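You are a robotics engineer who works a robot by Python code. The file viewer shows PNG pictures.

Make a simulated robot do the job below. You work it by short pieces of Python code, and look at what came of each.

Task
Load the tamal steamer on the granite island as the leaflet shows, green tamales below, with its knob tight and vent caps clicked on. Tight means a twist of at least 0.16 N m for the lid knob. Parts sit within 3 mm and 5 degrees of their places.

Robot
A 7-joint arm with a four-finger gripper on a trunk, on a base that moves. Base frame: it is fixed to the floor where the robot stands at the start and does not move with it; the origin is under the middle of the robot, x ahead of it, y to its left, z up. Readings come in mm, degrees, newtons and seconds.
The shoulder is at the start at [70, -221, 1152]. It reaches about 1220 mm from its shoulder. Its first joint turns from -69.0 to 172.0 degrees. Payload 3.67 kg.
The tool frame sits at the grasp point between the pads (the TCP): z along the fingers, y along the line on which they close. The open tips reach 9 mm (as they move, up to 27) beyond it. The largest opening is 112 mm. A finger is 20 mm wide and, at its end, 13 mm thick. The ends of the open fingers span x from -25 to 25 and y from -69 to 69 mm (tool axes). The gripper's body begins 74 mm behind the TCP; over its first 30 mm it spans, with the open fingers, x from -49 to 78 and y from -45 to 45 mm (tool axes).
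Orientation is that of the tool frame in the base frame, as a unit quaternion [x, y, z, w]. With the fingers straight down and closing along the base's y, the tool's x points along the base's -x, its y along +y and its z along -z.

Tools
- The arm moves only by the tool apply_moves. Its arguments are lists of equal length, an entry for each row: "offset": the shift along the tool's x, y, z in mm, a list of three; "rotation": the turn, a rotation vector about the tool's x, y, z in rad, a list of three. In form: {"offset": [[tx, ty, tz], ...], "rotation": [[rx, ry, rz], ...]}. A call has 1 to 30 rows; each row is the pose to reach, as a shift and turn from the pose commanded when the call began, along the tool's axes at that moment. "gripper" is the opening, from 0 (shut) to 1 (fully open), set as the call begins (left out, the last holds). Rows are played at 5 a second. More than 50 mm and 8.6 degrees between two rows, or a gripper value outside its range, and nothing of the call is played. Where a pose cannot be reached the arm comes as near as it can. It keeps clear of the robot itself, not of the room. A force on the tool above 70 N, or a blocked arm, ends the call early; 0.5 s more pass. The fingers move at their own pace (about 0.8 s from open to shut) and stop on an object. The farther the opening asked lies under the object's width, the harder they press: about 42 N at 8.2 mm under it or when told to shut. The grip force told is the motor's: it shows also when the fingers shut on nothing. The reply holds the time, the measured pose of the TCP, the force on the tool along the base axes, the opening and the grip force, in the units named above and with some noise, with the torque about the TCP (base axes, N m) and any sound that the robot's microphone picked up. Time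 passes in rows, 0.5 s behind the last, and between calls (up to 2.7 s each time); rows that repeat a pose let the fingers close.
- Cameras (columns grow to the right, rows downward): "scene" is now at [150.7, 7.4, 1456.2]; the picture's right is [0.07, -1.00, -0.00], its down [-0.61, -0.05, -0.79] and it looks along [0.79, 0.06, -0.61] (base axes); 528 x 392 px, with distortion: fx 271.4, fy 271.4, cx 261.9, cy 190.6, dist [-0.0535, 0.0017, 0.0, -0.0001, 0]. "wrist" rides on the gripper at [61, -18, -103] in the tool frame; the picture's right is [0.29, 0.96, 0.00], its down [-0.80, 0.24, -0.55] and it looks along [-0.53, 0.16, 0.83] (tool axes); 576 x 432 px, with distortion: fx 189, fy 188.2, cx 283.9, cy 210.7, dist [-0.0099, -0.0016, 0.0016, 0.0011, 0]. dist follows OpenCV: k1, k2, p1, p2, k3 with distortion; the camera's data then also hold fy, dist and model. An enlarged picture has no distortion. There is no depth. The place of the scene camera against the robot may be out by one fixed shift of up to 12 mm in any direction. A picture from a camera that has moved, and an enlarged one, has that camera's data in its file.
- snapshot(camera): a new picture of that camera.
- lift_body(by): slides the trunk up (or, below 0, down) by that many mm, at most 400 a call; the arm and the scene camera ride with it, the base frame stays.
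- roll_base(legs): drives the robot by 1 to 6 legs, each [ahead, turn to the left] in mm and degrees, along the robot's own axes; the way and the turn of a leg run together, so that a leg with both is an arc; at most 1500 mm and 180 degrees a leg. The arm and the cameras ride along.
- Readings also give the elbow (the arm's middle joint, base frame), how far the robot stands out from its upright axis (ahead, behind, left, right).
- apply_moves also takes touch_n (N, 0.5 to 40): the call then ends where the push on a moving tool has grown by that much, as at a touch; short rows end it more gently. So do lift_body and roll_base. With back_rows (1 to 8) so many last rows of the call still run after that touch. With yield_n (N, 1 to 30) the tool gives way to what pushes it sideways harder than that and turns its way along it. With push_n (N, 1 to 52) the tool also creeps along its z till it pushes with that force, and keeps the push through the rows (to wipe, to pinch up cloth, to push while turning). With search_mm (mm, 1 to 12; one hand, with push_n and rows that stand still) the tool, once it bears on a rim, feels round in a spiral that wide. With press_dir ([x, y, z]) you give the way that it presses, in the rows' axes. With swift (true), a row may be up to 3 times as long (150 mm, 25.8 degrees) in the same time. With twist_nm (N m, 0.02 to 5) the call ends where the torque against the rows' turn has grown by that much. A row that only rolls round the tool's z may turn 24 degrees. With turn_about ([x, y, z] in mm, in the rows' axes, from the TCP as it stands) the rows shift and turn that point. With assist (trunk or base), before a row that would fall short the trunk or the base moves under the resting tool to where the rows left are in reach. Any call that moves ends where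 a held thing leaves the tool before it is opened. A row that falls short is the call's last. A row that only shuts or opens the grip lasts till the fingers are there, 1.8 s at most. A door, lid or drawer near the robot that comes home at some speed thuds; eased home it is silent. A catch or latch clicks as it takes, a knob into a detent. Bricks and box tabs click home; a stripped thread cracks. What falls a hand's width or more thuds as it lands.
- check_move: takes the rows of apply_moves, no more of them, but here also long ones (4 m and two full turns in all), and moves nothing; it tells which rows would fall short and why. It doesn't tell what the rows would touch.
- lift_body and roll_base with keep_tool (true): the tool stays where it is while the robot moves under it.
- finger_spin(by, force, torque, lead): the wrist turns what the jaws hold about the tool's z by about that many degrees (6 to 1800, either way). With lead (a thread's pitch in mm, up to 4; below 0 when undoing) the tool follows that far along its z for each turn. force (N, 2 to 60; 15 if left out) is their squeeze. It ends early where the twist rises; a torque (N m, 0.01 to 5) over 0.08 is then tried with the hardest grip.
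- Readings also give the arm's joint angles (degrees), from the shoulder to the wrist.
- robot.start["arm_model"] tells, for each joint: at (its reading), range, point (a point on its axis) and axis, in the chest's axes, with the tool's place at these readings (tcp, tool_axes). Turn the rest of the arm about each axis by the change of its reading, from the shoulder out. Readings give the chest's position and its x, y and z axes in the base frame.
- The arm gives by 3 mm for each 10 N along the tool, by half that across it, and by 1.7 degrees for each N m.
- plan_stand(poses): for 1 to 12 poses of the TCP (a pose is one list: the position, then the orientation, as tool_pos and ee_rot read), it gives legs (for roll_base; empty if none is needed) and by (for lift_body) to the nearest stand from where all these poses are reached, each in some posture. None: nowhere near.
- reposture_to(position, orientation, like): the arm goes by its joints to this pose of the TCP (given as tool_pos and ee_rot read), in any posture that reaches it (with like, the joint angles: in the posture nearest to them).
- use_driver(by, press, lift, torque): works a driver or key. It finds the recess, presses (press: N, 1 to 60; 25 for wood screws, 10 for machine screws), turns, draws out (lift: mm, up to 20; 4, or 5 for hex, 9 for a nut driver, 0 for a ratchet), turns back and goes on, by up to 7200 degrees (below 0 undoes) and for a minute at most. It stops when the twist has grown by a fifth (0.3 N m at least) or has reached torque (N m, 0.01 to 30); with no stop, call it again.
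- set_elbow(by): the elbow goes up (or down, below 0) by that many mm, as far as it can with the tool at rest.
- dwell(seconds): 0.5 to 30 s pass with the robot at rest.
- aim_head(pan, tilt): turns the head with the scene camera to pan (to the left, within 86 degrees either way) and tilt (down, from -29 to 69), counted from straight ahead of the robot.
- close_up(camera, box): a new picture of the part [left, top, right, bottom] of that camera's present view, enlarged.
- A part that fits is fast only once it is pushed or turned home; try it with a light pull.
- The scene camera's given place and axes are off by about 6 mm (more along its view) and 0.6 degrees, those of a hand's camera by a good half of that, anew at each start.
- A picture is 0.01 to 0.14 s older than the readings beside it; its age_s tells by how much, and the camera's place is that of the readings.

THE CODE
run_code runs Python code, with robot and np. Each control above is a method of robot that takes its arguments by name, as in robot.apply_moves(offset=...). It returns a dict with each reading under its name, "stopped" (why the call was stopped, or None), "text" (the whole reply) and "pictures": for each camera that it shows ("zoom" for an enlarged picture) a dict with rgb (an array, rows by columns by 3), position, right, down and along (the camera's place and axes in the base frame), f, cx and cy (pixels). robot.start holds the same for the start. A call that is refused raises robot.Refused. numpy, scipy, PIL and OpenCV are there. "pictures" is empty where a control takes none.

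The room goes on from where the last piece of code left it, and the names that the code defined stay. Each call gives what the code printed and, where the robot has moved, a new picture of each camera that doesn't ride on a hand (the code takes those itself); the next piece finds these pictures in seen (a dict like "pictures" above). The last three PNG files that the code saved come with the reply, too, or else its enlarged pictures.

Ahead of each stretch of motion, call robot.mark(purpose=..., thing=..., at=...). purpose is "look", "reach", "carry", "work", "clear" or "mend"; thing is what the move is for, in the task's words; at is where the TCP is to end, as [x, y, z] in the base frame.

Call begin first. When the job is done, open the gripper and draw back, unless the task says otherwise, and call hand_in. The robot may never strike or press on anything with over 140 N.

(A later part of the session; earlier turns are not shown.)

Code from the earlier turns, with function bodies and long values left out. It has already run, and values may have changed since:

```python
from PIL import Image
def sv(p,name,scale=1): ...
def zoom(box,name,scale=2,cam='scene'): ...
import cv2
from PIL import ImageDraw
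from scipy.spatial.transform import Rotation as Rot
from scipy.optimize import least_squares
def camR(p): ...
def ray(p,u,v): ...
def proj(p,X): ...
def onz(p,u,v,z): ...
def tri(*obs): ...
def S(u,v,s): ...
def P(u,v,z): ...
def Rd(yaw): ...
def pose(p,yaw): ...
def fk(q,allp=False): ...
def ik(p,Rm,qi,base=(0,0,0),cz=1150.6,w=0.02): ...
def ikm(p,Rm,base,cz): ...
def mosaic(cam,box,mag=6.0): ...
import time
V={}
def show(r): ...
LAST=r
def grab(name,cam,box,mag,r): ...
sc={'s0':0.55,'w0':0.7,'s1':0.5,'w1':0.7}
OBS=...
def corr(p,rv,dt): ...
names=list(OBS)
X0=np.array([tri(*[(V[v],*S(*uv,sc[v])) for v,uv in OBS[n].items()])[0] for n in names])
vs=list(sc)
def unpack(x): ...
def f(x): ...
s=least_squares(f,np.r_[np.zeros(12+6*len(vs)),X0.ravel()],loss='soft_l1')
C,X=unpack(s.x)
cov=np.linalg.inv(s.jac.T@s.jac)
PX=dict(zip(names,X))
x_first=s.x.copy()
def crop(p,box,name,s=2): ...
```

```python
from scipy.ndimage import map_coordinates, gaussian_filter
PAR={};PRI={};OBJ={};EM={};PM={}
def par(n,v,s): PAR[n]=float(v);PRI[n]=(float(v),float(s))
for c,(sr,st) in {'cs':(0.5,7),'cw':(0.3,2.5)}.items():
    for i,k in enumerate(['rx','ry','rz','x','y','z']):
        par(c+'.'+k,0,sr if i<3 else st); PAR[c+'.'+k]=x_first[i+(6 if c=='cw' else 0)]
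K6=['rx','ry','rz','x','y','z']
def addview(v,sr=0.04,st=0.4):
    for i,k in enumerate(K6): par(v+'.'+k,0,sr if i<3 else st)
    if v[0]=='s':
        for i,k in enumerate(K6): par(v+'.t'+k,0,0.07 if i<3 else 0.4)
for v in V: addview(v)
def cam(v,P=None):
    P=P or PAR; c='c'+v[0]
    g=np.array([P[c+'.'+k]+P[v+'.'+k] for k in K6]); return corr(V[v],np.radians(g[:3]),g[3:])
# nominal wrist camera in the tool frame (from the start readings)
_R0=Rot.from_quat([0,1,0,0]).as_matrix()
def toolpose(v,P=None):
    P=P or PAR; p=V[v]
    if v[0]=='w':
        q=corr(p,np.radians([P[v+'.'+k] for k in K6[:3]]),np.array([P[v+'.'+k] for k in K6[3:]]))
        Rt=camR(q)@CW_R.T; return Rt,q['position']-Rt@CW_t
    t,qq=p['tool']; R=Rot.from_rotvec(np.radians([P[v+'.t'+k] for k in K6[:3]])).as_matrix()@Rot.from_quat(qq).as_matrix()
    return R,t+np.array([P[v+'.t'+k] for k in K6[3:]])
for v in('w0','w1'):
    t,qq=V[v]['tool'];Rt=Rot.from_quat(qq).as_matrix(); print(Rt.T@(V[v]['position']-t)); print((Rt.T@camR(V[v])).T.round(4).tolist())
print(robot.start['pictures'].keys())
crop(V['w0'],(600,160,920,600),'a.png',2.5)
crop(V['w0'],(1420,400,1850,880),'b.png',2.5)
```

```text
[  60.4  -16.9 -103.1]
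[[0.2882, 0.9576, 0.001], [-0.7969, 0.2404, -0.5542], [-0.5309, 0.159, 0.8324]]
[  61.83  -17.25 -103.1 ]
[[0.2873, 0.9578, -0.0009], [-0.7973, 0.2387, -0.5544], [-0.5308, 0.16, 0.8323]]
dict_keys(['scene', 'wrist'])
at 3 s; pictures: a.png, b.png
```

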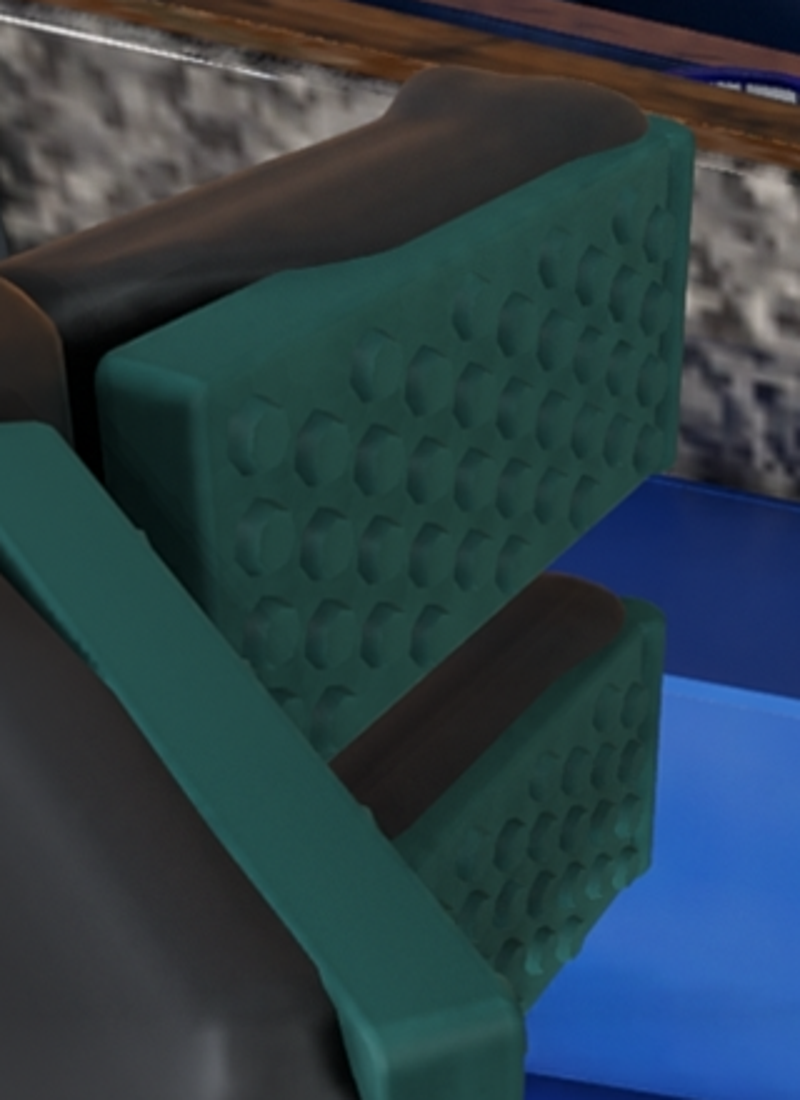

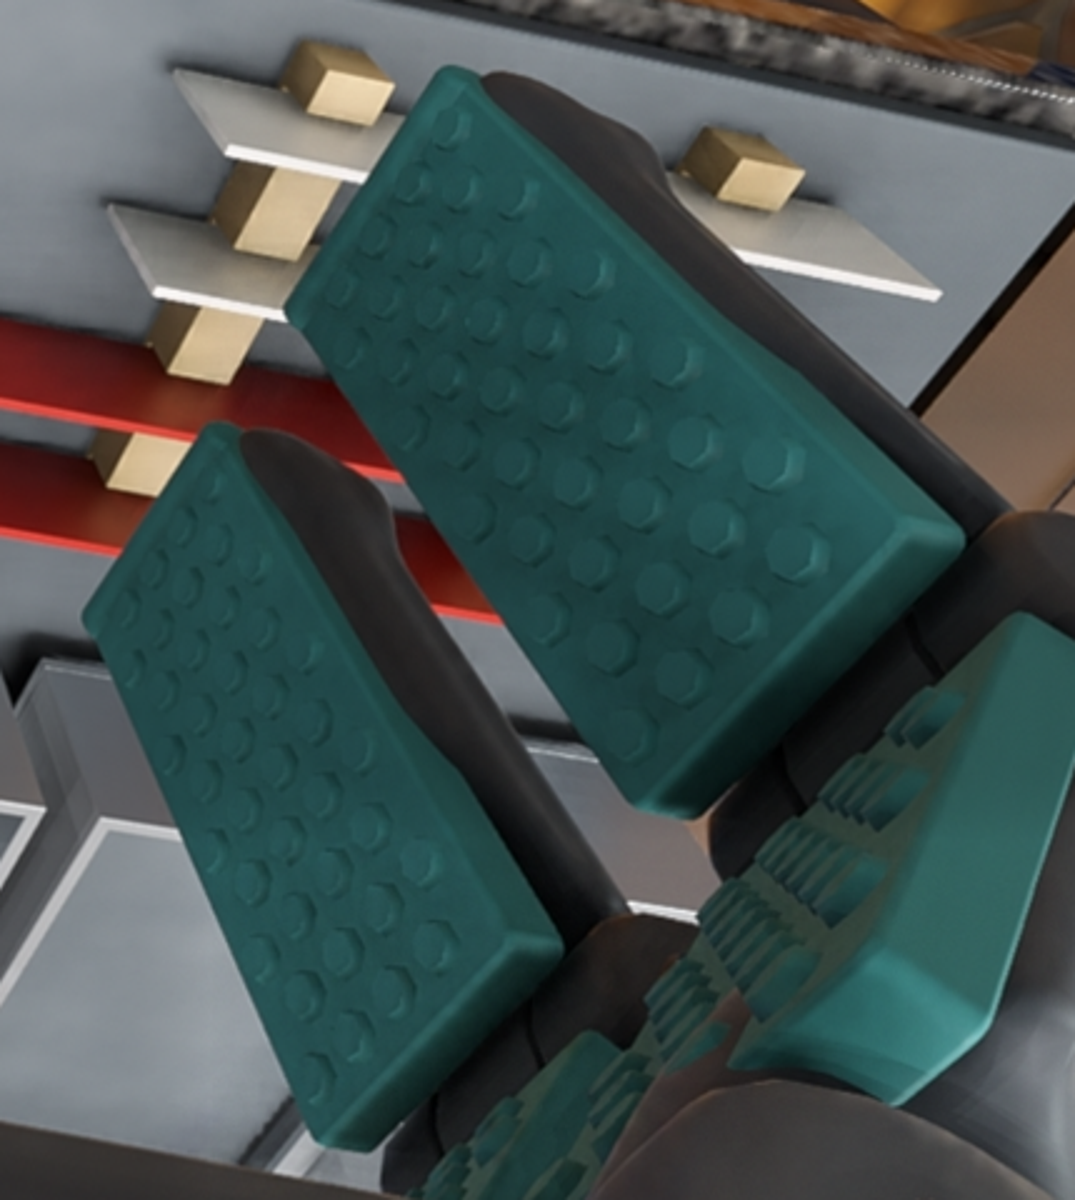

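```python
def sheet(items,name,h=60,s=3,cols=4):
    # items: (view,u,v) in mosaic px; red ticks mark the given point
    n=len(items);rows=(n+cols-1)//cols;c=2*h*s
    im=Image.new('RGB',(cols*c,rows*c));d=ImageDraw.Draw(im)
    for i,(v,u,w) in enumerate(items):
        M=np.array([[s,0,h*s-s*u],[0,s,h*s-s*w]],float)
        a=cv2.warpAffine(V[v]['rgb'],M,(c,c),flags=cv2.INTER_CUBIC)
        x,y=(i%cols)*c,(i//cols)*c; im.paste(Image.fromarray(a),(x,y))
        for dx,dy in((1,0),(0,1),(-1,0),(0,-1)): d.line([x+h*s+dx*3,y+h*s+dy*3,x+h*s+dx*10,y+h*s+dy*10],fill=(255,0,0))
        d.text((x+3,y+3),f'{i} {v}',fill=(255,255,0))
    im.save(name)
it=[('s0',373/.55,236/.55),('s0',504/.55,240/.55),('s0',308/.55,307/.55),('s0',612/.55,320/.55),('s1',103*2,275*2),('s1',264*2,260*2),('s1',51*2,367*2),('s1',408*2,327*2)]
sheet(it,'a.png',h=40,s=4)
it2=[('w0',583/.7,533/.7),('w0',1283/.7,660/.7),('w0',347/.7,190/.7),('w0',1325/.7,455/.7)]
sheet(it2,'b.png',h=120,s=2,cols=2)
```

```text
at 3 s; pictures: a.png, b.png
```

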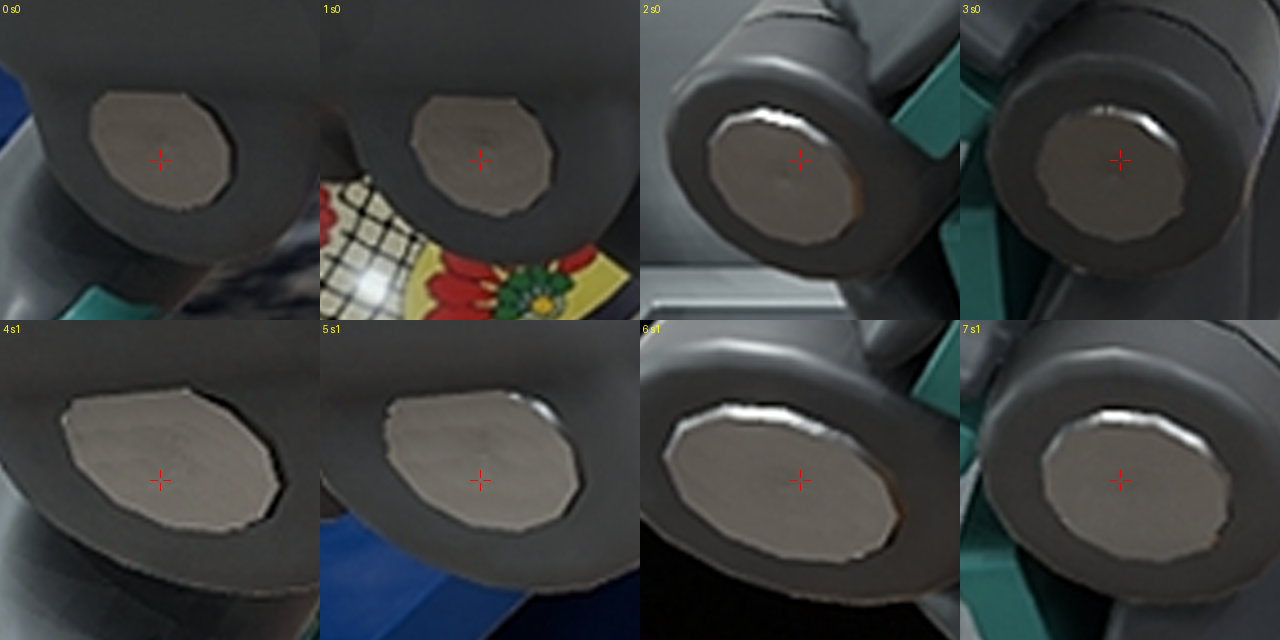

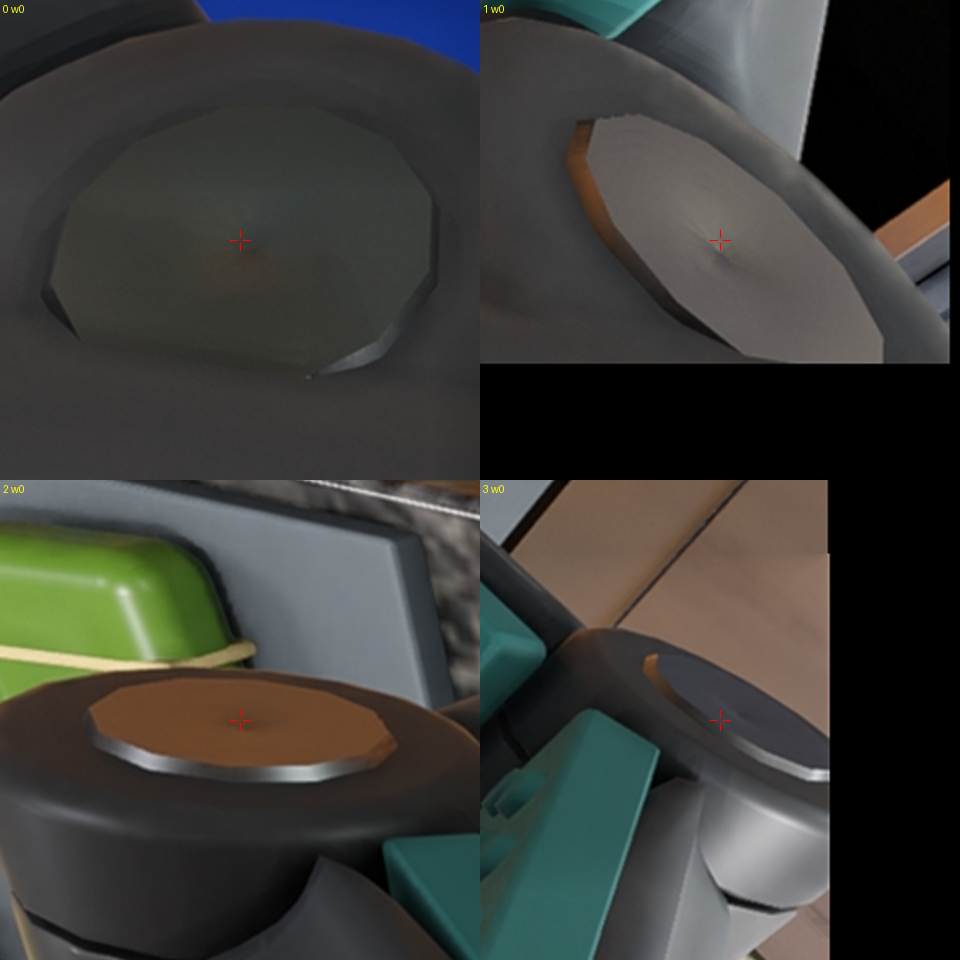

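```python
CW_t=np.array([61.1,-17.5,-103.1])
_a=(Rot.from_quat(V['w0']['tool'][1]).as_matrix().T@camR(V['w0']));_b=(Rot.from_quat(V['w1']['tool'][1]).as_matrix().T@camR(V['w1']))
CW_R=Rot.from_matrix([_a,_b]).mean().as_matrix()
for n,v,s in [('box.L',240,3),('box.W',180,3),('pot.t',4,1),('pot.H',80,4),('tier.t',4,1),('tier.H',52,4),('red.L',224,4),('wht.L',166,4),('div.t',3,0.6),('div.H',36,4),
  ('plate.L',226,4),('plate.W',168,4),('lid.L',246,5),('lid.W',186,5),('plate.pu',15,2),('plate.pv',15,2),
  ('g.h',56,0.4),('g.x1',5.3,0.5),('g.x2',24.8,0.5),('g.zt',9,0.7),('g.bx',27,5),('g.by',30,10),('g.bz',-78,10),('g.kx',26,5),('g.ky',65,10),('g.kz',-35,10)]: par(n,v,s)
def addobj(n,kind,x,y,z,yaw,sp=10,sy=3,tilt=0,frame='world'):
    OBJ[n]=dict(kind=kind,frame=frame,tilt=tilt)
    par(n+'.x',x,sp);par(n+'.y',y,sp);par(n+'.z',z,sp);par(n+'.yaw',yaw,sy)
    if tilt: par(n+'.rx',0,tilt);par(n+'.ry',0,tilt)
def objpose(n,v=None,P=None):
    P=P or PAR
    if n=='g': return toolpose(v,P)
    o=OBJ[n]; a=np.radians(P[n+'.yaw']);c,s=np.cos(a),np.sin(a); R=np.array([[c,-s,0],[s,c,0],[0,0,1]])
    if o['tilt']: R=R@Rot.from_rotvec(np.radians([P[n+'.rx'],P[n+'.ry'],0])).as_matrix()
    t=np.array([P[n+'.x'],P[n+'.y'],P[n+'.z']])
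    if o['frame']=='hand':   # hand frame = tool frame flipped upright (x back to front, z up)
        Rt,tt=toolpose(v,P);Rh=Rt@_R0.T; return Rh@R,tt+Rh@t
    return R,t
def dims(kind,P):
    if kind=='pot': return P['box.W'],P['box.L'],P['pot.H'],P['pot.t']
    if kind=='tier': return P['box.W'],P['box.L'],P['tier.H'],P['tier.t']
    if kind=='red': return P['div.t'],P['red.L'],P['div.H'],0
    if kind=='wht': return P['div.t'],P['wht.L'],P['div.H'],0
    if kind=='plate': return P['plate.W'],P['plate.L'],2,0
    if kind=='lid': return P['lid.W'],P['lid.L'],3,0
    return 0,0,0,0
def local(n,pt,P):
    # pt: (sx,sy,level) box corner with level t(op outer), i(nner top), b(ottom outer); or a callable
    if callable(pt): return np.array(pt(P),float)
    W,L,H,t=dims(OBJ[n]['kind'],P); sx,sy,lv=pt
    k=t if lv=='i' else 0
    return np.array([sx*(W/2-k),sy*(L/2-k),-H if lv=='b' else 0.])
def world(n,pt,v=None,P=None):
    P=P or PAR;R,t=objpose(n,v,P); return R@local(n,pt,P)+t
class Rec(dict):
    def __getitem__(s,k): s.used.add(k); return dict.__getitem__(s,k)
def resid_one(key,m,P,cams):
    v=key[0]
    if v not in cams: cams[v]=cam(v,P)
    R,t=objpose(key[1],v,P)
    if m['type']=='p':
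        X=np.array([local(key[1],q,P) for q in m['pts']])@R.T+t
        return ((proj(cams[v],X)-m['uv'])/m['sig']).ravel()
    X=np.array([local(key[1],q,P) for q in m['pts']])@R.T+t
    c=cams[v];Xc=(X-c['position'])@camR(c); nn=np.cross(Xc[0],Xc[1]); nn/=np.hypot(nn[0],nn[1])
    u=np.c_[(m['uv'][:,0]-c['cx'])/c['f'],(m['uv'][:,1]-c['cy'])/c['f'],np.ones(len(m['uv']))]
    return (u@nn)*c['f']/m['sig']
M={}
def addp(v,n,name,pt,uv,sig=1.): M[(v,n,name)]=dict(type='p',pts=[pt],uv=np.array([uv],float),sig=sig)
def adde(v,n,name,a,b,uv,sig=0.6): M[(v,n,name)]=dict(type='e',pts=[a,b],uv=np.array(uv,float),sig=sig)
def solve(free=None,keys=None,it=8,verbose=True):
    keys=list(keys if keys is not None else M)
    dep={}
    for k in keys:
        P=Rec(PAR);P.used=set();resid_one(k,M[k],P,{});dep[k]=P.used
    names=sorted(set().union(*dep.values()))
    if free is not None: names=[n for n in names if free(n)]
    idx={n:i for i,n in enumerate(names)}
    for _ in range(it):
        cams={};r0={k:resid_one(k,M[k],PAR,cams) for k in keys}
        off={};o=0
        for k in keys: off[k]=o;o+=len(r0[k])
        J=np.zeros((o,len(names)));r=np.concatenate([r0[k] for k in keys])
        for n in names:
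            h=1e-3;old=PAR[n];PAR[n]=old+h;cams={}
            for k in keys:
                if n in dep[k]: J[off[k]:off[k]+len(r0[k]),idx[n]]=(resid_one(k,M[k],PAR,cams)-r0[k])/h
            PAR[n]=old
        w=1/(1+(r/2)**2) if _>=2 else 1/np.sqrt(1+(r/2)**2)
        ps=np.array([PRI[n][1] for n in names]);pr=np.array([PAR[n]-PRI[n][0] for n in names])
        Hh=J.T@(J*w[:,None])+np.diag(1/ps**2);g=J.T@(w*r)+pr/ps**2
        d=-np.linalg.solve(Hh,g)
        for n in names: PAR[n]+=d[idx[n]]
        if np.abs(d).max()<0.01 and _>=2: break
    sd=np.sqrt(np.diag(np.linalg.inv(Hh)));SD.update(zip(names,sd))
    cams={};r0={k:resid_one(k,M[k],PAR,cams) for k in keys}
    if verbose:
        r=np.concatenate(list(r0.values()));print('n',len(r),'median|r|',np.median(abs(r)).round(2))
        bad=[(k,r0[k].round(1).tolist()[:4]) for k in keys if abs(r0[k]).max()>3.5]
        for b in bad[:25]: print('  bad',b)
SD={}
def rep(*pre):
    for p in pre: print(p,' '.join(f"{n[len(p)+1:]}={PAR[n]:.2f}({SD.get(n,-1):.2f})" for n in PAR if n.startswith(p+'.')))
th=4.1
addobj('pot','pot',739.5,51,1002,th);addobj('tA','tier',886,315,995,th+90);addobj('tB','tier',865,509,995,th+90)
addobj('r1','red',688,451,968,th);addobj('r2','red',652,448,968,th);addobj('v1','wht',617,447,968,th);addobj('v2','wht',581,444,968,th)
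addobj('p1','plate',942,-190,936,th+90);addobj('p2','plate',957,-380,936,th+90);addobj('lid','lid',975,67,936,th)
# corner signs: for yaw=th: near=-x,left=+y ; for yaw=th+90: near=+y,left=+x
mp={'potNL':('pot',(-1,1,'t')),'potNLb':('pot',(-1,1,'b')),'potNR':('pot',(-1,-1,'t')),'potNRb':('pot',(-1,-1,'b')),'potFL':('pot',(1,1,'t')),'potFR':('pot',(1,-1,'t')),
'tANR':('tA',(-1,1,'t')),'tANL':('tA',(1,1,'t')),'tANLb':('tA',(1,1,'b')),'tBNR':('tB',(-1,1,'t')),'tBNL':('tB',(1,1,'t')),
'r1R':('r1',(0,-1,'t')),'r1L':('r1',(0,1,'t')),'r2R':('r2',(0,-1,'t')),'r2L':('r2',(0,1,'t')),'w1R':('v1',(0,-1,'t')),'w1L':('v1',(0,1,'t')),'w2R':('v2',(0,-1,'t')),'w2L':('v2',(0,1,'t')),
'lidFR':('lid',(1,-1,'t')),'p1FL':('p1',(1,-1,'t')),'p2FR':('p2',(-1,-1,'t')),'p2FL':('p2',(1,-1,'t')),'p2NL':('p2',(1,1,'t'))}
for n,(o,pt) in mp.items():
    for v,uv in OBS[n].items(): addp(v,o,'pt'+n,pt,S(*uv,sc[v]),2.5)
def CR(o,s,u,v): a=S(u,v,s); return (o[0]+a[0],o[1]+a[1])
for nm,pt,uv in [('a',(1,-1,'t'),(427,86)),('b',(-1,-1,'t'),(1088,87)),('c',(-1,1,'t'),(967,641)),('d',(1,1,'t'),(145,639)),('e',(1,1,'b'),(214,827)),('f',(-1,1,'b'),(996,829))]: addp('s1','tA','pt'+nm,pt,CR((900,540),2,*uv),1.)
for nm,pt,uv in [('a',(-1,-1,'t'),(374,86)),('b',(-1,1,'t'),(79,640)),('c',(-1,1,'b'),(152,827))]: addp('s1','tB','pt'+nm,pt,CR((900,540),2,*uv),1.)
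for o,q in {'r1':[(212,85),(1298,88),(1338,204)],'r2':[(119,208),(1248,210),(1292,327)],'v1':[(172,343),(1036,346),(1090,462)],'v2':[(69,488),(972,490),(1029,605)]}.items():
    for pt,uv in zip([(-1,1,'t'),(-1,-1,'t'),(-1,-1,'b')],q): addp('s1',o,'pt'+str(pt),pt,CR((420,960),2,*uv),1.)
addp('s1','lid','ptFL',(1,1,'t'),CR((900,540),2,1267,195),1.)
addp('s1','p1','ptFR',(-1,-1,'t'),S(1163,333,.5),2.5);addp('s1','p1','ptNL',(1,1,'t'),S(1053,463,.5),2.5)
for n in('capN','capF','knob','ventR','leafBL','leafBR'):
    addobj(n,'pt',*PX[n],0)
    for v,uv in OBS[n].items(): addp(v,n,'pt',(0,0,'t'),S(*uv,sc[v]),2.)
disc=lambda k,sy,sx=1:(lambda P:(sx*P['g.'+k+'x'],sy*P['g.'+k+'y'],P['g.'+k+'z']))
for (v,u,w),(du,dv),(k,sy) in zip(it,[(1,-14),(2,-8),(-17,22),(-10,19),(11,-21),(2,-18),(-19,9),(15,12)],[('b',1),('b',-1),('k',1),('k',-1)]*2): addp(v,'g',k+str(sy),disc(k,sy),(u+du/4,w+dv/4),0.8)
for (v,u,w),(du,dv),(k,sy) in zip(it2,[(7,-4),(4,16),(-2,1),(22,-6)],[('b',-1),('b',1),('k',-1),('k',1)]): addp(v,'g',k+str(sy),disc(k,sy),(u+du/2,w+dv/2),2.)
def pad(x,sy,z): return lambda P:({1:P['g.x2'],2:P['g.x1'],3:-P['g.x1'],4:-P['g.x2']}[x],sy*P['g.h'],P['g.zt']+z)
for sy,o,L_ in [(-1,(600,160),[((1,0),(2,0),(694,150),(677,465)),((3,0),(4,0),(665,630),(651,865)),((2,0),(2,-30),(665,472),(335,762)),((4,0),(4,-30),(645,875),(528,1010))]),
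                (1,(1420,400),[((1,0),(2,0),(436,72),(288,305)),((3,0),(4,0),(200,432),(83,610)),((2,0),(2,-30),(290,322),(635,808)),((4,0),(4,-30),(86,630),(315,1140))])]:
    for i,(a,b,p1,p2) in enumerate(L_): adde('w0','g',f'pad{sy}{i}',pad(a[0],sy,a[1]),pad(b[0],sy,b[1]),[CR(o,2.5,*p1),CR(o,2.5,*p2)],2.)
t=time.time();solve();print(time.time()-t)
rep('cs','cw','g','box','tier','div','red','wht','plate',*OBJ)
```

```text
n 282 median|r| 0.35
  bad (('s1', 'tA', 'pttANR'), [-9.4, 0.7])
2.9659621715545654
cs rx=-0.15(0.10) ry=0.13(0.10) rz=-0.26(0.07) x=-4.74(1.03) y=0.52(1.05) z=-1.68(1.32)
cw rx=0.04(0.11) ry=-0.27(0.08) rz=-0.16(0.07) x=-3.45(0.22) y=0.74(0.54) z=3.22(0.80)
g h=56.22(0.27) x1=5.45(0.39) x2=24.65(0.40) zt=8.86(0.65) bx=25.52(0.51) by=28.04(0.12) bz=-77.86(0.81) kx=25.52(0.50) ky=69.19(0.23) kz=-39.84(0.80)
box L=239.92(0.90) W=179.58(0.68)
tier t=4.00(1.00) H=55.39(0.47)
div t=3.51(0.46) H=35.26(0.40)
red L=228.20(1.03)
wht L=168.18(0.74)
plate L=228.22(1.65) W=169.41(1.24) pu=15.00(-1.00) pv=15.00(-1.00)
pot t=4.00(1.00) H=83.94(0.99) x=739.68(1.46) y=47.70(0.78) z=1003.22(1.39) yaw=4.36(0.17)
tA x=881.92(2.08) y=313.28(1.07) z=997.78(1.81) yaw=94.44(0.13)
tB x=869.08(2.32) y=508.08(1.71) z=996.12(2.01) yaw=94.34(0.17)
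r1 x=691.44(1.89) y=451.22(1.64) z=969.13(2.09) yaw=4.44(0.19)
r2 x=656.00(1.68) y=448.83(1.55) z=968.81(2.00) yaw=4.47(0.18)
v1 x=619.79(1.46) y=446.62(1.44) z=968.63(1.92) yaw=4.32(0.21)
v2 x=583.64(1.23) y=443.56(1.31) z=968.99(1.78) yaw=4.43(0.19)
p1 x=942.60(3.09) y=-191.58(1.84) z=936.12(2.33) yaw=94.33(0.36)
p2 x=955.26(2.95) y=-379.03(2.54) z=937.66(2.28) yaw=93.77(0.31)
lid L=246.00(1.83) W=186.04(4.87) x=975.46(4.28) y=65.53(1.49) z=935.43(2.45) yaw=4.32(0.49)
capN x=589.26(1.20) y=222.31(0.68) z=950.80(1.82) yaw=0.00(3.00)
capF x=636.11(1.56) y=275.16(0.91) z=951.30(2.14) yaw=0.00(3.00)
knob x=678.84(3.28) y=224.52(1.43) z=971.51(3.60) yaw=0.00(3.00)
ventR x=978.64(2.99) y=-2.59(1.35) z=949.67(2.12) yaw=0.00(3.00)
leafBL x=1105.33(4.01) y=21.87(1.47) z=924.84(2.54) yaw=0.00(3.00)
leafBR x=1132.51(4.87) y=-395.75(3.27) z=929.70(2.99) yaw=0.00(3.00)
at 3 s; pictures: none, as the robot has not moved
```

```python
def smooth(v):
    if 'sm' not in V[v]: V[v]['sm']=cv2.GaussianBlur(V[v]['rgb'].astype(np.float32),(0,0),0.8)
    return V[v]['sm']
def rims(lv): return [((-1,-1,lv),(-1,1,lv)),((1,-1,lv),(1,1,lv)),((-1,-1,lv),(1,-1,lv)),((-1,1,lv),(1,1,lv))]
rng=np.random.default_rng(0)
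def find_edge(v,n,a,b,W=3.0,tr=(0.03,0.97),thr=2.0,minlen=40,sig=0.6,name=None,tol=0.45):
    c=cam(v);A=world(n,a,v);B=world(n,b,v);im=smooth(v);H_,W_=im.shape[:2]
    X=A+np.linspace(*tr,400)[:,None]*(B-A); ok=((X-c['position'])@c['along'])>15
    uv=proj(c,X[ok]) if ok.any() else np.zeros((0,2)); m=W+6
    uv=uv[(uv[:,0]>m)&(uv[:,0]<W_-m)&(uv[:,1]>m)&(uv[:,1]<H_-m)]
    key=(v,n,name or str((a,b)));M.pop(key,None)
    if len(uv)<2 or np.linalg.norm(uv[-1]-uv[0])<minlen: return None
    L=np.linalg.norm(uv[-1]-uv[0]);t=(uv[-1]-uv[0])/L;nn=np.array([-t[1],t[0]])
    ss=np.arange(0,L,6.);oo=np.arange(-W-1,W+1.01,0.25);tt=np.arange(-2.5,2.6,1.25)
    G=uv[0]+(ss[:,None,None,None]+tt[None,None,:,None])*t+oo[None,:,None,None]*nn
    pr=np.stack([map_coordinates(im[...,k],[G[...,1],G[...,0]],order=3 if 0 else 1).mean(2) for k in range(3)],-1)
    pr=gaussian_filter(pr,(0,2,0),mode='nearest')
    g=np.linalg.norm(np.gradient(pr,0.25,axis=1),axis=2)/1.732
    cand=[]
    msk=V[v].get('mask')
    for i in range(len(ss)):
        q=(uv[0]+ss[i]*t).astype(int)
        if msk is not None and msk[q[1],q[0]]: continue
        if pr[i].sum(1).min()<3: continue
        gi=g[i];js=[j for j in range(4,len(oo)-4) if gi[j]>=gi[j-1] and gi[j]>gi[j+1] and gi[j]>thr]
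        if not js: continue
        j=max(js,key=lambda j:gi[j]*np.exp(-0.5*(oo[j]/W)**2))
        d=0.5*(gi[j-1]-gi[j+1])/(gi[j-1]-2*gi[j]+gi[j+1]); cand.append((ss[i],oo[j]+0.25*d))
    if len(cand)<6: return None
    cand=np.array(cand);best=None
    for _ in range(150):
        i,j=rng.choice(len(cand),2,replace=False)
        if abs(cand[i,0]-cand[j,0])<20: continue
        k=(cand[j,1]-cand[i,1])/(cand[j,0]-cand[i,0])
        if abs(k)>2*W/L+0.004: continue
        inl=abs(cand[i,1]+k*(cand[:,0]-cand[i,0])-cand[:,1])<tol
        if best is None or inl.sum()>best.sum(): best=inl
    if best is None or best.sum()<max(6,0.45*len(cand)): return None
    s_=cand[best,0];k,b0=np.polyfit(s_,cand[best,1],1); e=np.percentile(s_,[8,92])
    if e[1]-e[0]<minlen*0.6: return None
    pts=uv[0]+e[:,None]*t+(k*e+b0)[:,None]*nn
    M[key]=dict(type='e',pts=[a,b],uv=pts,sig=sig*(1 if best.sum()>15 else 1.6),auto=True);return pts
def visible_edges(v,n):
    kind=OBJ[n]['kind'];R,t=objpose(n,v);cl=R.T@(cam(v)['position']-t);W,L,H,tt=dims(kind,PAR)
    fx={s:s*cl[0]>W/2+(0 if kind in('red','wht') else 15) for s in(-1,1)};fy={s:s*cl[1]>L/2+15 for s in(-1,1)}
    E=[]
    if kind in('pot','tier'):
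        E=rims('t')+rims('i')
        for sx in(-1,1):
            for sy in(-1,1):
                if fx[sx]!=fy[sy]: E.append(((sx,sy,'t'),(sx,sy,'b')))
    elif kind in('red','wht'):
        E=rims('t')[:2]
        for sx in(-1,1):
            if fx[sx]:
                for sy in(-1,1): E.append(((-sx if fy[sy] else sx,sy,'t'),(-sx if fy[sy] else sx,sy,'b')))
    elif kind in('plate','lid'):
        for s in(-1,1):
            if not fx[s]: E.append(((s,-1,'t'),(s,1,'t')))
            if not fy[s]: E.append(((-1,s,'t'),(1,s,'t')))
    return E
def edges(v,objs,W=3.,**kw):
    for n in objs:
        for a,b in visible_edges(v,n):
            vert=a[2]!=b[2]
            find_edge(v,n,a,b,W,tr=(0.1,0.9) if vert else (0.03,0.97),minlen=25 if vert else 40,**kw)
def overlay(v,objs,name,box=None,s=1.0,extra=None):
    im=Image.fromarray(V[v]['rgb']); box=box or (0,0,im.width,im.height); box=[int(x) for x in box]
    im=im.crop(box);im=im.resize((int(im.width*s),int(im.height*s)),Image.BICUBIC if s>=1 else Image.LANCZOS);d=ImageDraw.Draw(im);c=cam(v)
    T=lambda uv:[tuple(x) for x in ((np.atleast_2d(uv)-box[:2]+0.5)*s-0.5)]
    for n in objs:
        if n!='g':
          for a,b in visible_edges(v,n):
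            A,B=world(n,a,v),world(n,b,v);X=A+np.linspace(0,1,25)[:,None]*(B-A);X=X[((X-c['position'])@c['along'])>15]
            if len(X)>1:
                for x,y in T(proj(c,X)): d.ellipse([x-1,y-1,x+1,y+1],fill=(255,255,0))
        for k,m in M.items():
            if k[0]==v and k[1]==n:
                if m['type']=='e': d.line(T(m['uv']),fill=(0,255,0))
                else:
                    for x,y in T(m['uv']): d.ellipse([x-2,y-2,x+2,y+2],outline=(255,0,255))
    if extra is not None:
        for x,y in T(proj(c,extra)): d.line([x-4,y,x+4,y],fill=(255,0,0));d.line([x,y-4,x,y+4],fill=(255,0,0))
    im.save(name)
def polymask(v,polys,s):
    m=np.zeros(V[v]['rgb'].shape[:2],np.uint8)
    for p in polys: cv2.fillPoly(m,[(np.array(p)/s).astype(np.int32)],1)
    V[v]['mask']=cv2.dilate(m,np.ones((11,11),np.uint8))>0
gp=[[(250,195),(300,170),(420,178),(535,128),(615,142),(612,245),(583,268),(607,282),(605,360),(568,398),(566,458),(650,462),(700,505),(708,560),(728,543),(1100,605),(1080,598),(1016,455),(1052,397),(1090,404),(1072,366),(1115,297),(1170,305),(1270,420),(1366,425),(1366,719),(270,719),(400,570),(345,510),(315,410),(332,380),(295,360)]]
polymask('w0',gp,0.7);polymask('w1',gp,0.7)
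polymask('s0',[[(335,0),(510,0),(560,200),(648,260),(640,370),(615,412),(595,408),(587,320),(520,255),(385,260),(402,355),(362,400),(335,395),(288,305),(350,235)]],0.55)
polymask('s1',[[(0,0),(260,0),(320,210),(447,265),(457,370),(445,418),(418,418),(385,335),(290,272),(135,280),(194,400),(160,456),(25,370)]],0.5)
allo=['pot','tA','tB','r1','r2','v1','v2','p1','p2','lid']
for k in list(M):
    if k[1] in allo and M[k]['sig']==2.5: M[k]['sig']=5
for rnd,W in enumerate((3,2.)):
    for v in V: edges(v,allo,W)
    solve()
rep('cs','cw','g','box','tier','div','red','wht','plate',*allo)
overlay('s1',allo,'a.png',(400,540,2200,1350),0.85);overlay('w1',allo,'b.png',(0,0,1600,900),0.9)
```

```text
n 614 median|r| 0.24
  bad (('s1', 'tA', 'pttANR'), [-4.7, 0.4])
  bad (('s0', 'pot', "((1, -1, 't'), (1, 1, 't'))"), [0.3, -4.4])
  bad (('w0', 'tA', "((-1, -1, 'i'), (-1, 1, 'i'))"), [4.9, 5.3])
  bad (('s1', 'pot', "((1, -1, 't'), (1, 1, 't'))"), [-1.5, -5.2])
  bad (('s1', 'pot', "((-1, 1, 'i'), (1, 1, 'i'))"), [3.3, 3.5])
n 616 median|r| 0.25
  bad (('s1', 'tA', 'pttANR'), [-4.7, 0.4])
cs rx=-0.13(0.04) ry=0.14(0.07) rz=-0.19(0.06) x=-4.87(0.77) y=1.08(0.74) z=-1.40(1.19)
cw rx=0.10(0.05) ry=-0.19(0.05) rz=-0.16(0.06) x=-3.60(0.18) y=0.81(0.50) z=3.42(0.78)
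g h=56.14(0.26) x1=5.44(0.38) x2=24.62(0.40) zt=8.87(0.65) bx=25.35(0.48) by=28.06(0.11) bz=-77.68(0.79) kx=25.40(0.49) ky=69.19(0.20) kz=-39.69(0.79)
box L=240.11(0.59) W=180.08(0.45)
tier t=3.90(0.08) H=55.27(0.37)
div t=2.75(0.09) H=35.60(0.32)
red L=227.49(0.63)
wht L=167.73(0.47)
plate L=228.08(1.76) W=169.18(1.01) pu=15.00(-1.00) pv=15.00(-1.00)
pot t=3.88(0.08) H=83.02(1.46) x=738.36(0.94) y=48.58(0.60) z=1003.87(1.05) yaw=4.32(0.08)
tA x=881.98(1.22) y=313.34(0.63) z=997.61(1.08) yaw=94.34(0.08)
tB x=867.76(1.25) y=507.20(0.93) z=997.31(1.10) yaw=94.35(0.09)
r1 x=690.90(0.94) y=451.35(0.83) z=969.70(1.19) yaw=4.31(0.10)
r2 x=655.00(0.84) y=448.62(0.78) z=969.70(1.16) yaw=4.33(0.09)
v1 x=619.10(0.75) y=446.21(0.72) z=969.54(1.14) yaw=4.29(0.10)
v2 x=583.14(0.68) y=443.48(0.69) z=969.58(1.11) yaw=4.30(0.09)
p1 x=944.58(2.13) y=-191.32(1.38) z=934.81(1.46) yaw=94.31(0.12)
p2 x=958.73(2.30) y=-380.61(1.90) z=934.99(1.55) yaw=94.31(0.13)
lid L=245.75(0.71) W=186.30(4.86) x=977.44(2.98) y=66.38(0.81) z=934.44(1.26) yaw=4.35(0.11)
at 3 s; pictures: a.png, b.png
```

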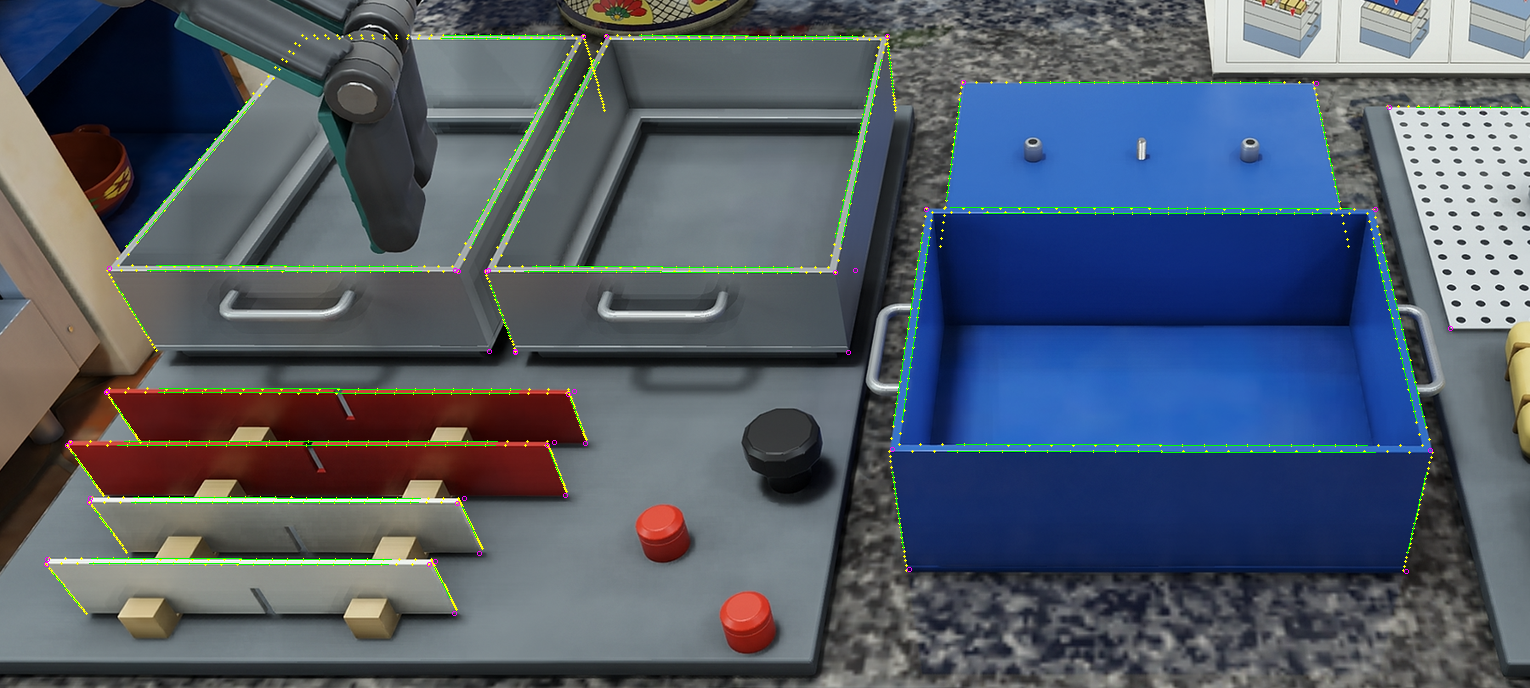

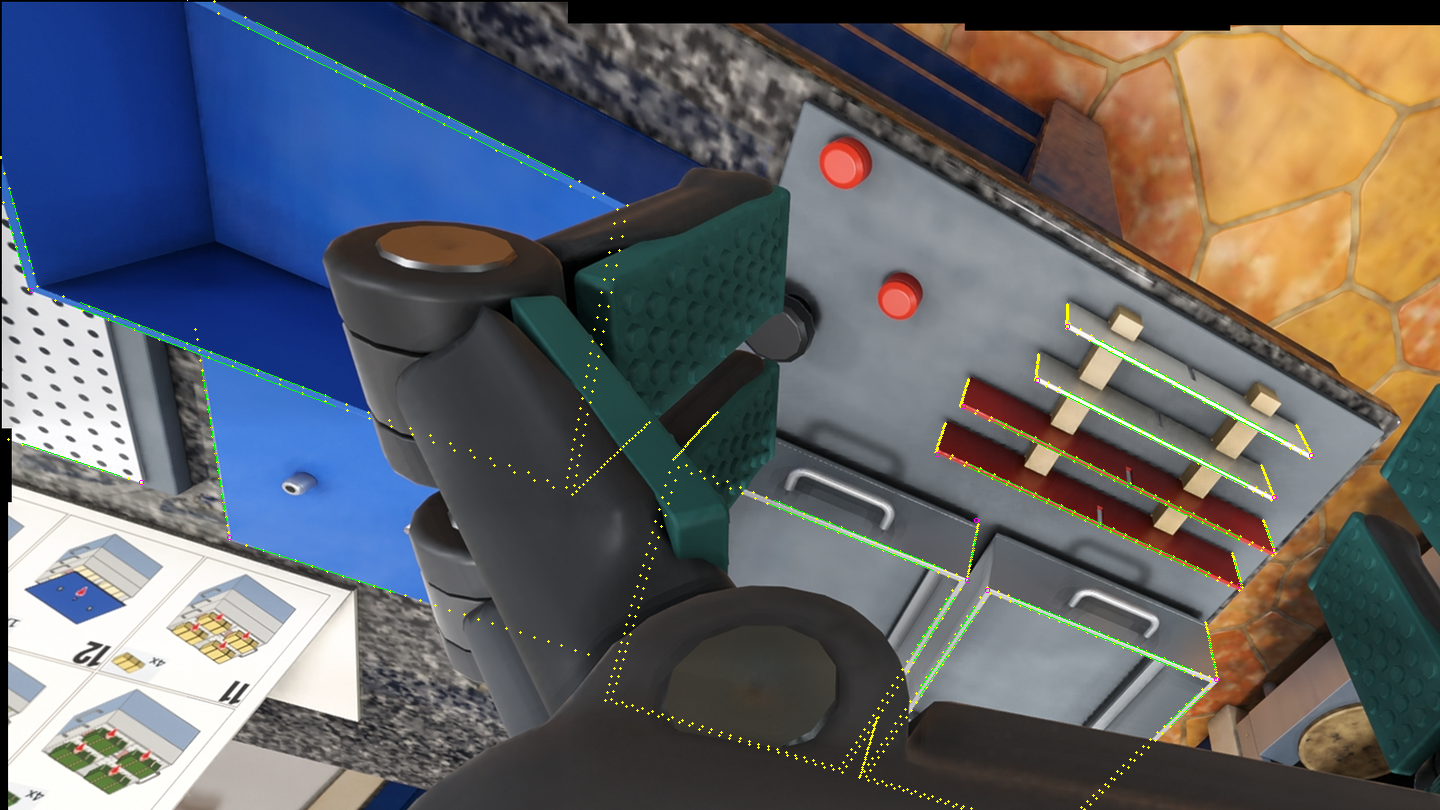

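```python
c0,c1=cam('s0'),cam('s1')
print('bowl L',tri((c0,*S(297,146,.55)),(c1,*S(403,153,.5))))
print('bowl R',tri((c0,*S(588,121,.55)),(c1,*S(697,125,.5))))
print('foot near',onz(c1,*S(583,290,.5),920),'foot L/R',onz(c1,*S(528,268,.5),925),onz(c1,*S(645,265,.5),925))
for z in(1060,1080,1100): print('near rim',z,onz(c1,*S(545,198,.5),z),onz(c1,*S(590,180,.5),z),onz(c1,*S(497,188,.5),z))
def toloc(n,X,v=None): R,t=objpose(n,v); return (np.array(X)-t)@R
def onplane(v,n,uv,axis,val):
    o,d=ray(cam(v),*uv);R,t=objpose(n,v);o=R.T@(o-t);d=R.T@d; return o+d*(val-o[axis])/d[axis]
for z in(-63,-65,-67): print('skirt',z,[onplane('s1','tA',CR((900,540),2,*uv),2,z) for uv in[(272,839),(969,841)]])
print('ledge at far wall',onplane('s1','tA',CR((900,540),2,481,256),1,-116))
print('ledge inner',onplane('s1','tA',CR((900,540),2,508,277),2,-51))
print('handle',[onplane('s1','tA',CR((900,540),2,*uv),1,120) for uv in[(430,692),(702,692)]],onplane('s1','tA',CR((900,540),2,560,743),2,-14))
for z in(930,932,934): print('board',z,onz(c1,*CR((420,960),2,600,717),z),onz(c1,*CR((420,960),2,800,665),z))
print(tri((c1,*S(166,660,.5)),(cam('w1'),*S(1085,327,.7)),(c0,*S(35,633,.55))))
crop(V['s1'],(1500,620,2000,800),'a.png',3)
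crop(V['s1'],(2150,900,2650,1320),'b.png',2.5)
```

```text
bowl L (array([1115.22,  605.94, 1094.52]), [0.04, 0.04])
bowl R (array([1205.83,  289.27, 1102.68]), [1.02, 1.02])
foot near [1133.01  443.47  920.  ] foot L/R [1174.81  529.53  925.  ] [1195.42  378.16  925.  ]
near rim 1060 [1088.38  441.67 1060.  ] [1141.3   406.58 1060.  ] [1110.32  505.62 1060.  ]
near rim 1080 [1043.7   420.84 1080.  ] [1093.88  387.56 1080.  ] [1064.5   481.48 1080.  ]
near rim 1100 [ 999.01  400.01 1100.  ] [1046.46  368.54 1100.  ] [1018.68  457.34 1100.  ]
skirt -63 [array([ 80.19, 115.61, -63.  ]), array([-82.05, 115.89, -63.  ])]
skirt -65 [array([ 81.38, 113.42, -65.  ]), array([-81.49, 113.7 , -65.  ])]
skirt -67 [array([ 82.56, 111.23, -67.  ]), array([-80.94, 111.51, -67.  ])]
ledge at far wall [  86.01 -116.    -51.47]
ledge inner [  75.53 -104.5   -51.  ]
handle [array([ 30.75, 120.  , -14.77]), array([-29.55, 120.  , -14.62])] [ -2.37 138.15 -14.  ]
board 930 [559.21 432.57 930.  ] [573.71 400.41 930.  ]
board 932 [557.91 431.04 932.  ] [572.36 399.01 932.  ]
board 934 [556.62 429.52 934.  ] [571.   397.61 934.  ]
(array([536.98, 565.17, 944.53]), [2.42, 3.52, 1.24])
at 3 s; pictures: a.png, b.png
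```

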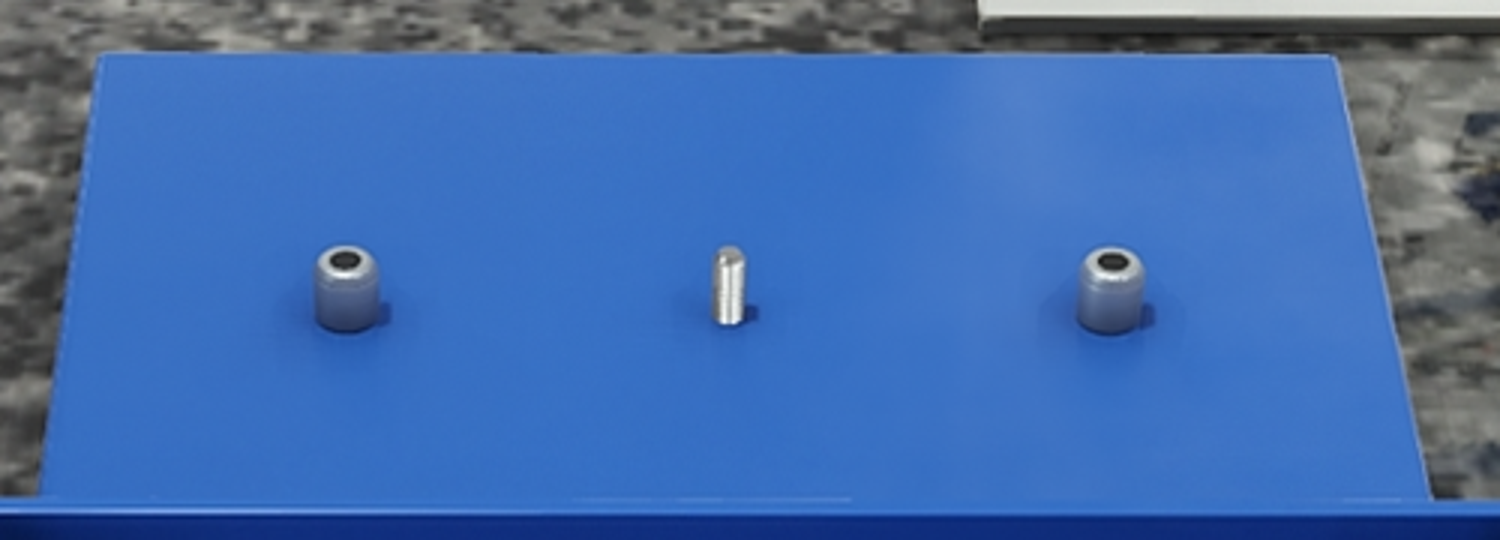

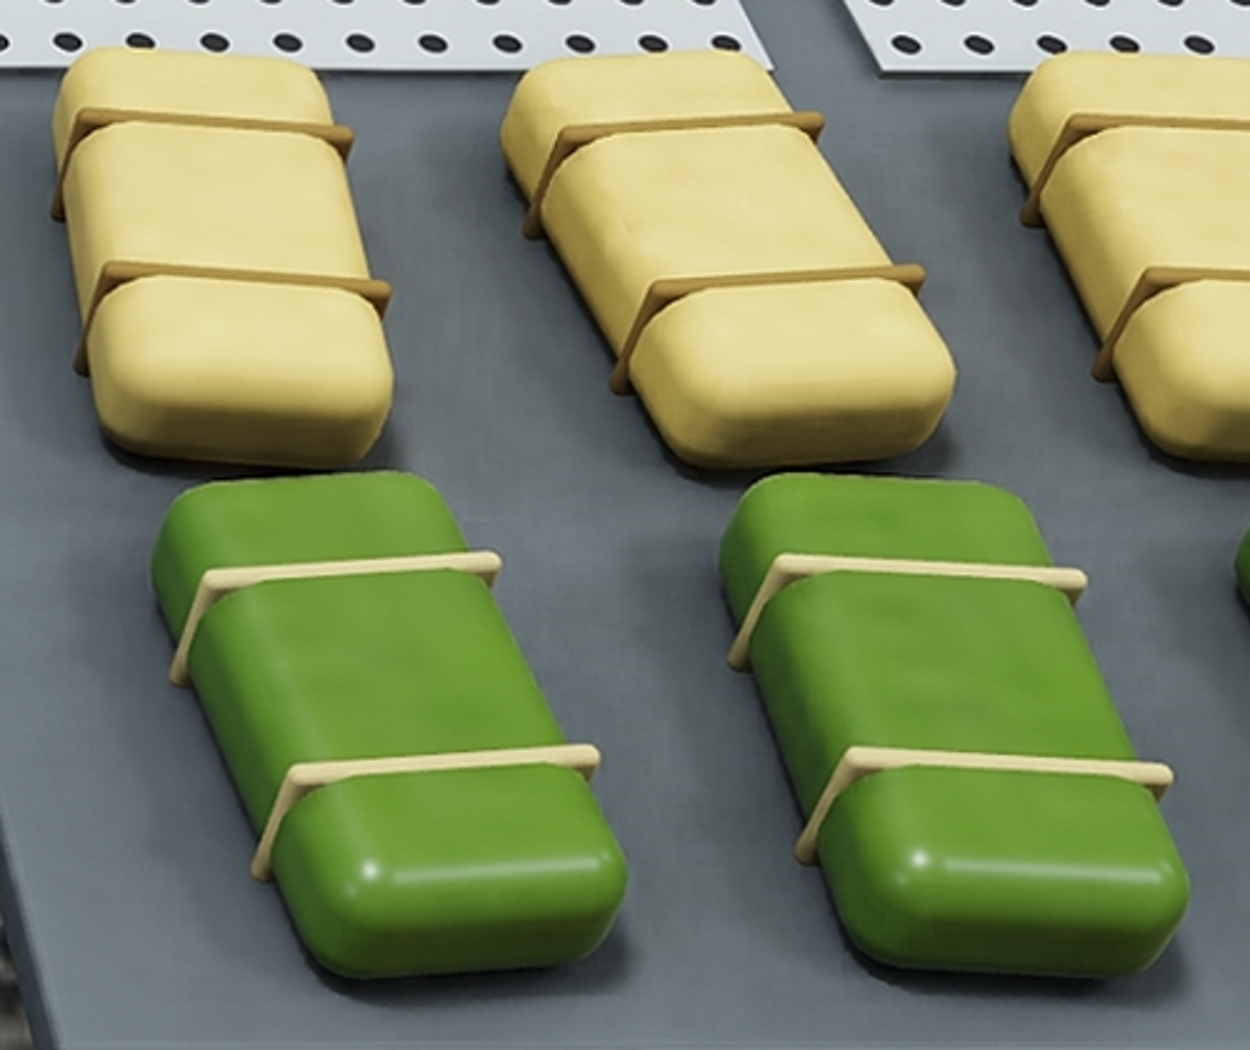

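```python
from scipy.spatial.transform import Slerp
def tipz(w): return -77.7+np.sqrt(56**2-(w/2-14.8)**2)+48.6
def meas(r=None):
    r=r or LAST
    p=robot.snapshot(camera='wrist')['pictures']['wrist']
    Rt=camR(p)@CW_R.T
    return np.array(p['position'])-Rt@CW_t,Rot.from_matrix(Rt)
def yawof(R): 
    y=R.as_matrix()[:,1]; return np.degrees(np.arctan2(-y[0],y[1]))
def tiltof(R): return np.degrees((R*Rd(yawof(R)).inv()).as_rotvec()[:2])
CMD=[None,None];CMD[0],CMD[1]=meas()
def plan(wps,vmax=45,wmax=8.0,blend=35,acc=0.3,vend=None):
    Ps=[CMD[0]]+[np.array(w[0],float) for w in wps]
    Rs=[CMD[1]]+[(Rd(w[1]) if np.isscalar(w[1]) else w[1]) for w in wps]
    n=len(Ps)-1;sl=Slerp(np.arange(n+1),Rot.concatenate(Rs))
    L=[np.linalg.norm(Ps[i+1]-Ps[i]) for i in range(n)]
    Q=[np.r_[Ps[i],i] for i in range(n+1)];pts=[Q[0]]
    for i in range(1,n):
        b=wps[i-1][2] if len(wps[i-1])>2 else blend
        a=Q[i]+(Q[i-1]-Q[i])*min(0.5 if i>1 else 0.9,b/max(L[i-1],1e-6));c=Q[i]+(Q[i+1]-Q[i])*min(0.5 if i<n-1 else 0.9,b/max(L[i],1e-6))
        pts+=list(np.linspace(pts[-1],a,20)[1:])
        pts+=[(1-t)**2*a+2*t*(1-t)*Q[i]+t*t*c for t in np.linspace(0,1,20)[1:]]
    pts+=list(np.linspace(pts[-1],Q[n],20)[1:]);pts=np.array(pts);pts[:,3]=np.clip(pts[:,3],0,n)
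    Rr=sl(pts[:,3]);dp=np.linalg.norm(np.diff(pts[:,:3],axis=0),axis=1);dr=np.degrees((Rr[1:]*Rr[:-1].inv()).magnitude())
    s=np.r_[0,np.cumsum(np.maximum(np.maximum(dp/vmax,dr/wmax),1e-9))]
    N=1
    while True:
        k=np.arange(N);v=np.minimum(1,np.minimum((k+1)*acc,(N-k)*(vend or acc)))
        if v.sum()>=s[-1]: break
        N+=1
    ss=np.cumsum(v)*s[-1]/v.sum()
    out=np.stack([np.interp(ss,s,pts[:,j]) for j in range(4)],1)
    return out[:,:3],sl(np.clip(out[:,3],0,n))
def rows(Pw,Rw):
    Ri=CMD[1].inv(); return Ri.apply(Pw-CMD[0]).reshape(-1,3).tolist(),(Ri*Rw).as_rotvec().reshape(-1,3).tolist()
def brief(r):
    print(f"t={r['time_s']} stop={r['stopped']} pos={r['tool_pos']} F={r['force']} T={r['torque']} w={r['width']} g={r['grasp_force']} q={r['joint angles']}")
    known=('time_s','tool_pos','ee_rot','force:','torque:','width','grasp_force','joint angles','elbow','trunk travel','robot x','stands out','chest','head pan')
    for l in r['text'].split('\n'):
        if not l.startswith(known): print('   >',l)
def play(Pw,Rw,w=None,**kw):
    global LAST
    for i in range(0,len(Pw),30):
        o,ro=rows(Pw[i:i+30],Rw[i:i+30])
        if w is not None: kw['gripper']=float(np.clip(w/112,0,1))
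        r=robot.apply_moves(offset=o,rotation=ro,**kw);LAST=r
        CMD[0],CMD[1]=Pw[i:i+30][-1].copy(),Rw[i:i+30][-1]
        brief(r);p,R=meas()
        print('   cam-tcp',p,'yaw',round(yawof(R),2),'tilt',tiltof(R),'err',p-CMD[0],'yawerr',round(yawof(R)-yawof(CMD[1]),2))
        if r['stopped'] or kw.get('push_n') or kw.get('yield_n') or np.linalg.norm(p-CMD[0])>6:
            CMD[0],CMD[1]=p,R; print('   (commanded pose reset to measured)'); break
    return r
def go(wps,w=None,check=True,hold=0,pk={},**kw):
    Pw,Rw=plan(wps,**pk)
    if hold: Pw=np.r_[Pw,[Pw[-1]]*hold];Rw=Rot.concatenate([Rw]+[Rw[-1]]*hold)
    print('rows',len(Pw))
    if check and len(Pw)<=30:
        o,ro=rows(Pw,Rw);c=robot.check_move(offset=o,rotation=ro)
        if 'short' in c['text'] and 'no row' not in c['text'].lower(): print('CHECK:',c['text'])
    return play(Pw,Rw,w,**kw)
def chk(wps,**pk):
    Pw,Rw=plan(wps,**pk);o,ro=rows(Pw[-30:],Rw[-30:]);c=robot.check_move(offset=o,rotation=ro);print(len(Pw),c['text']);return c
th=4.33
gA=world('tA',lambda P:(-88,0,-9.5));print(gA,CMD[0],yawof(CMD[1]),tiltof(CMD[1]))
c=chk([(gA+[-30,0,110],th),(gA+[0,0,55],th)]);print(c)
```

```text
[888.64 225.6  988.11] [ 520.2   324.78 1215.4 ] 17.10830377272071 [0.05 0.03]
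12 every row is in reach
{'stopped': None, 'text': 'every row is in reach', 'every row is in reach': '', 'pictures': {}}
at 3 s; pictures: scene
```

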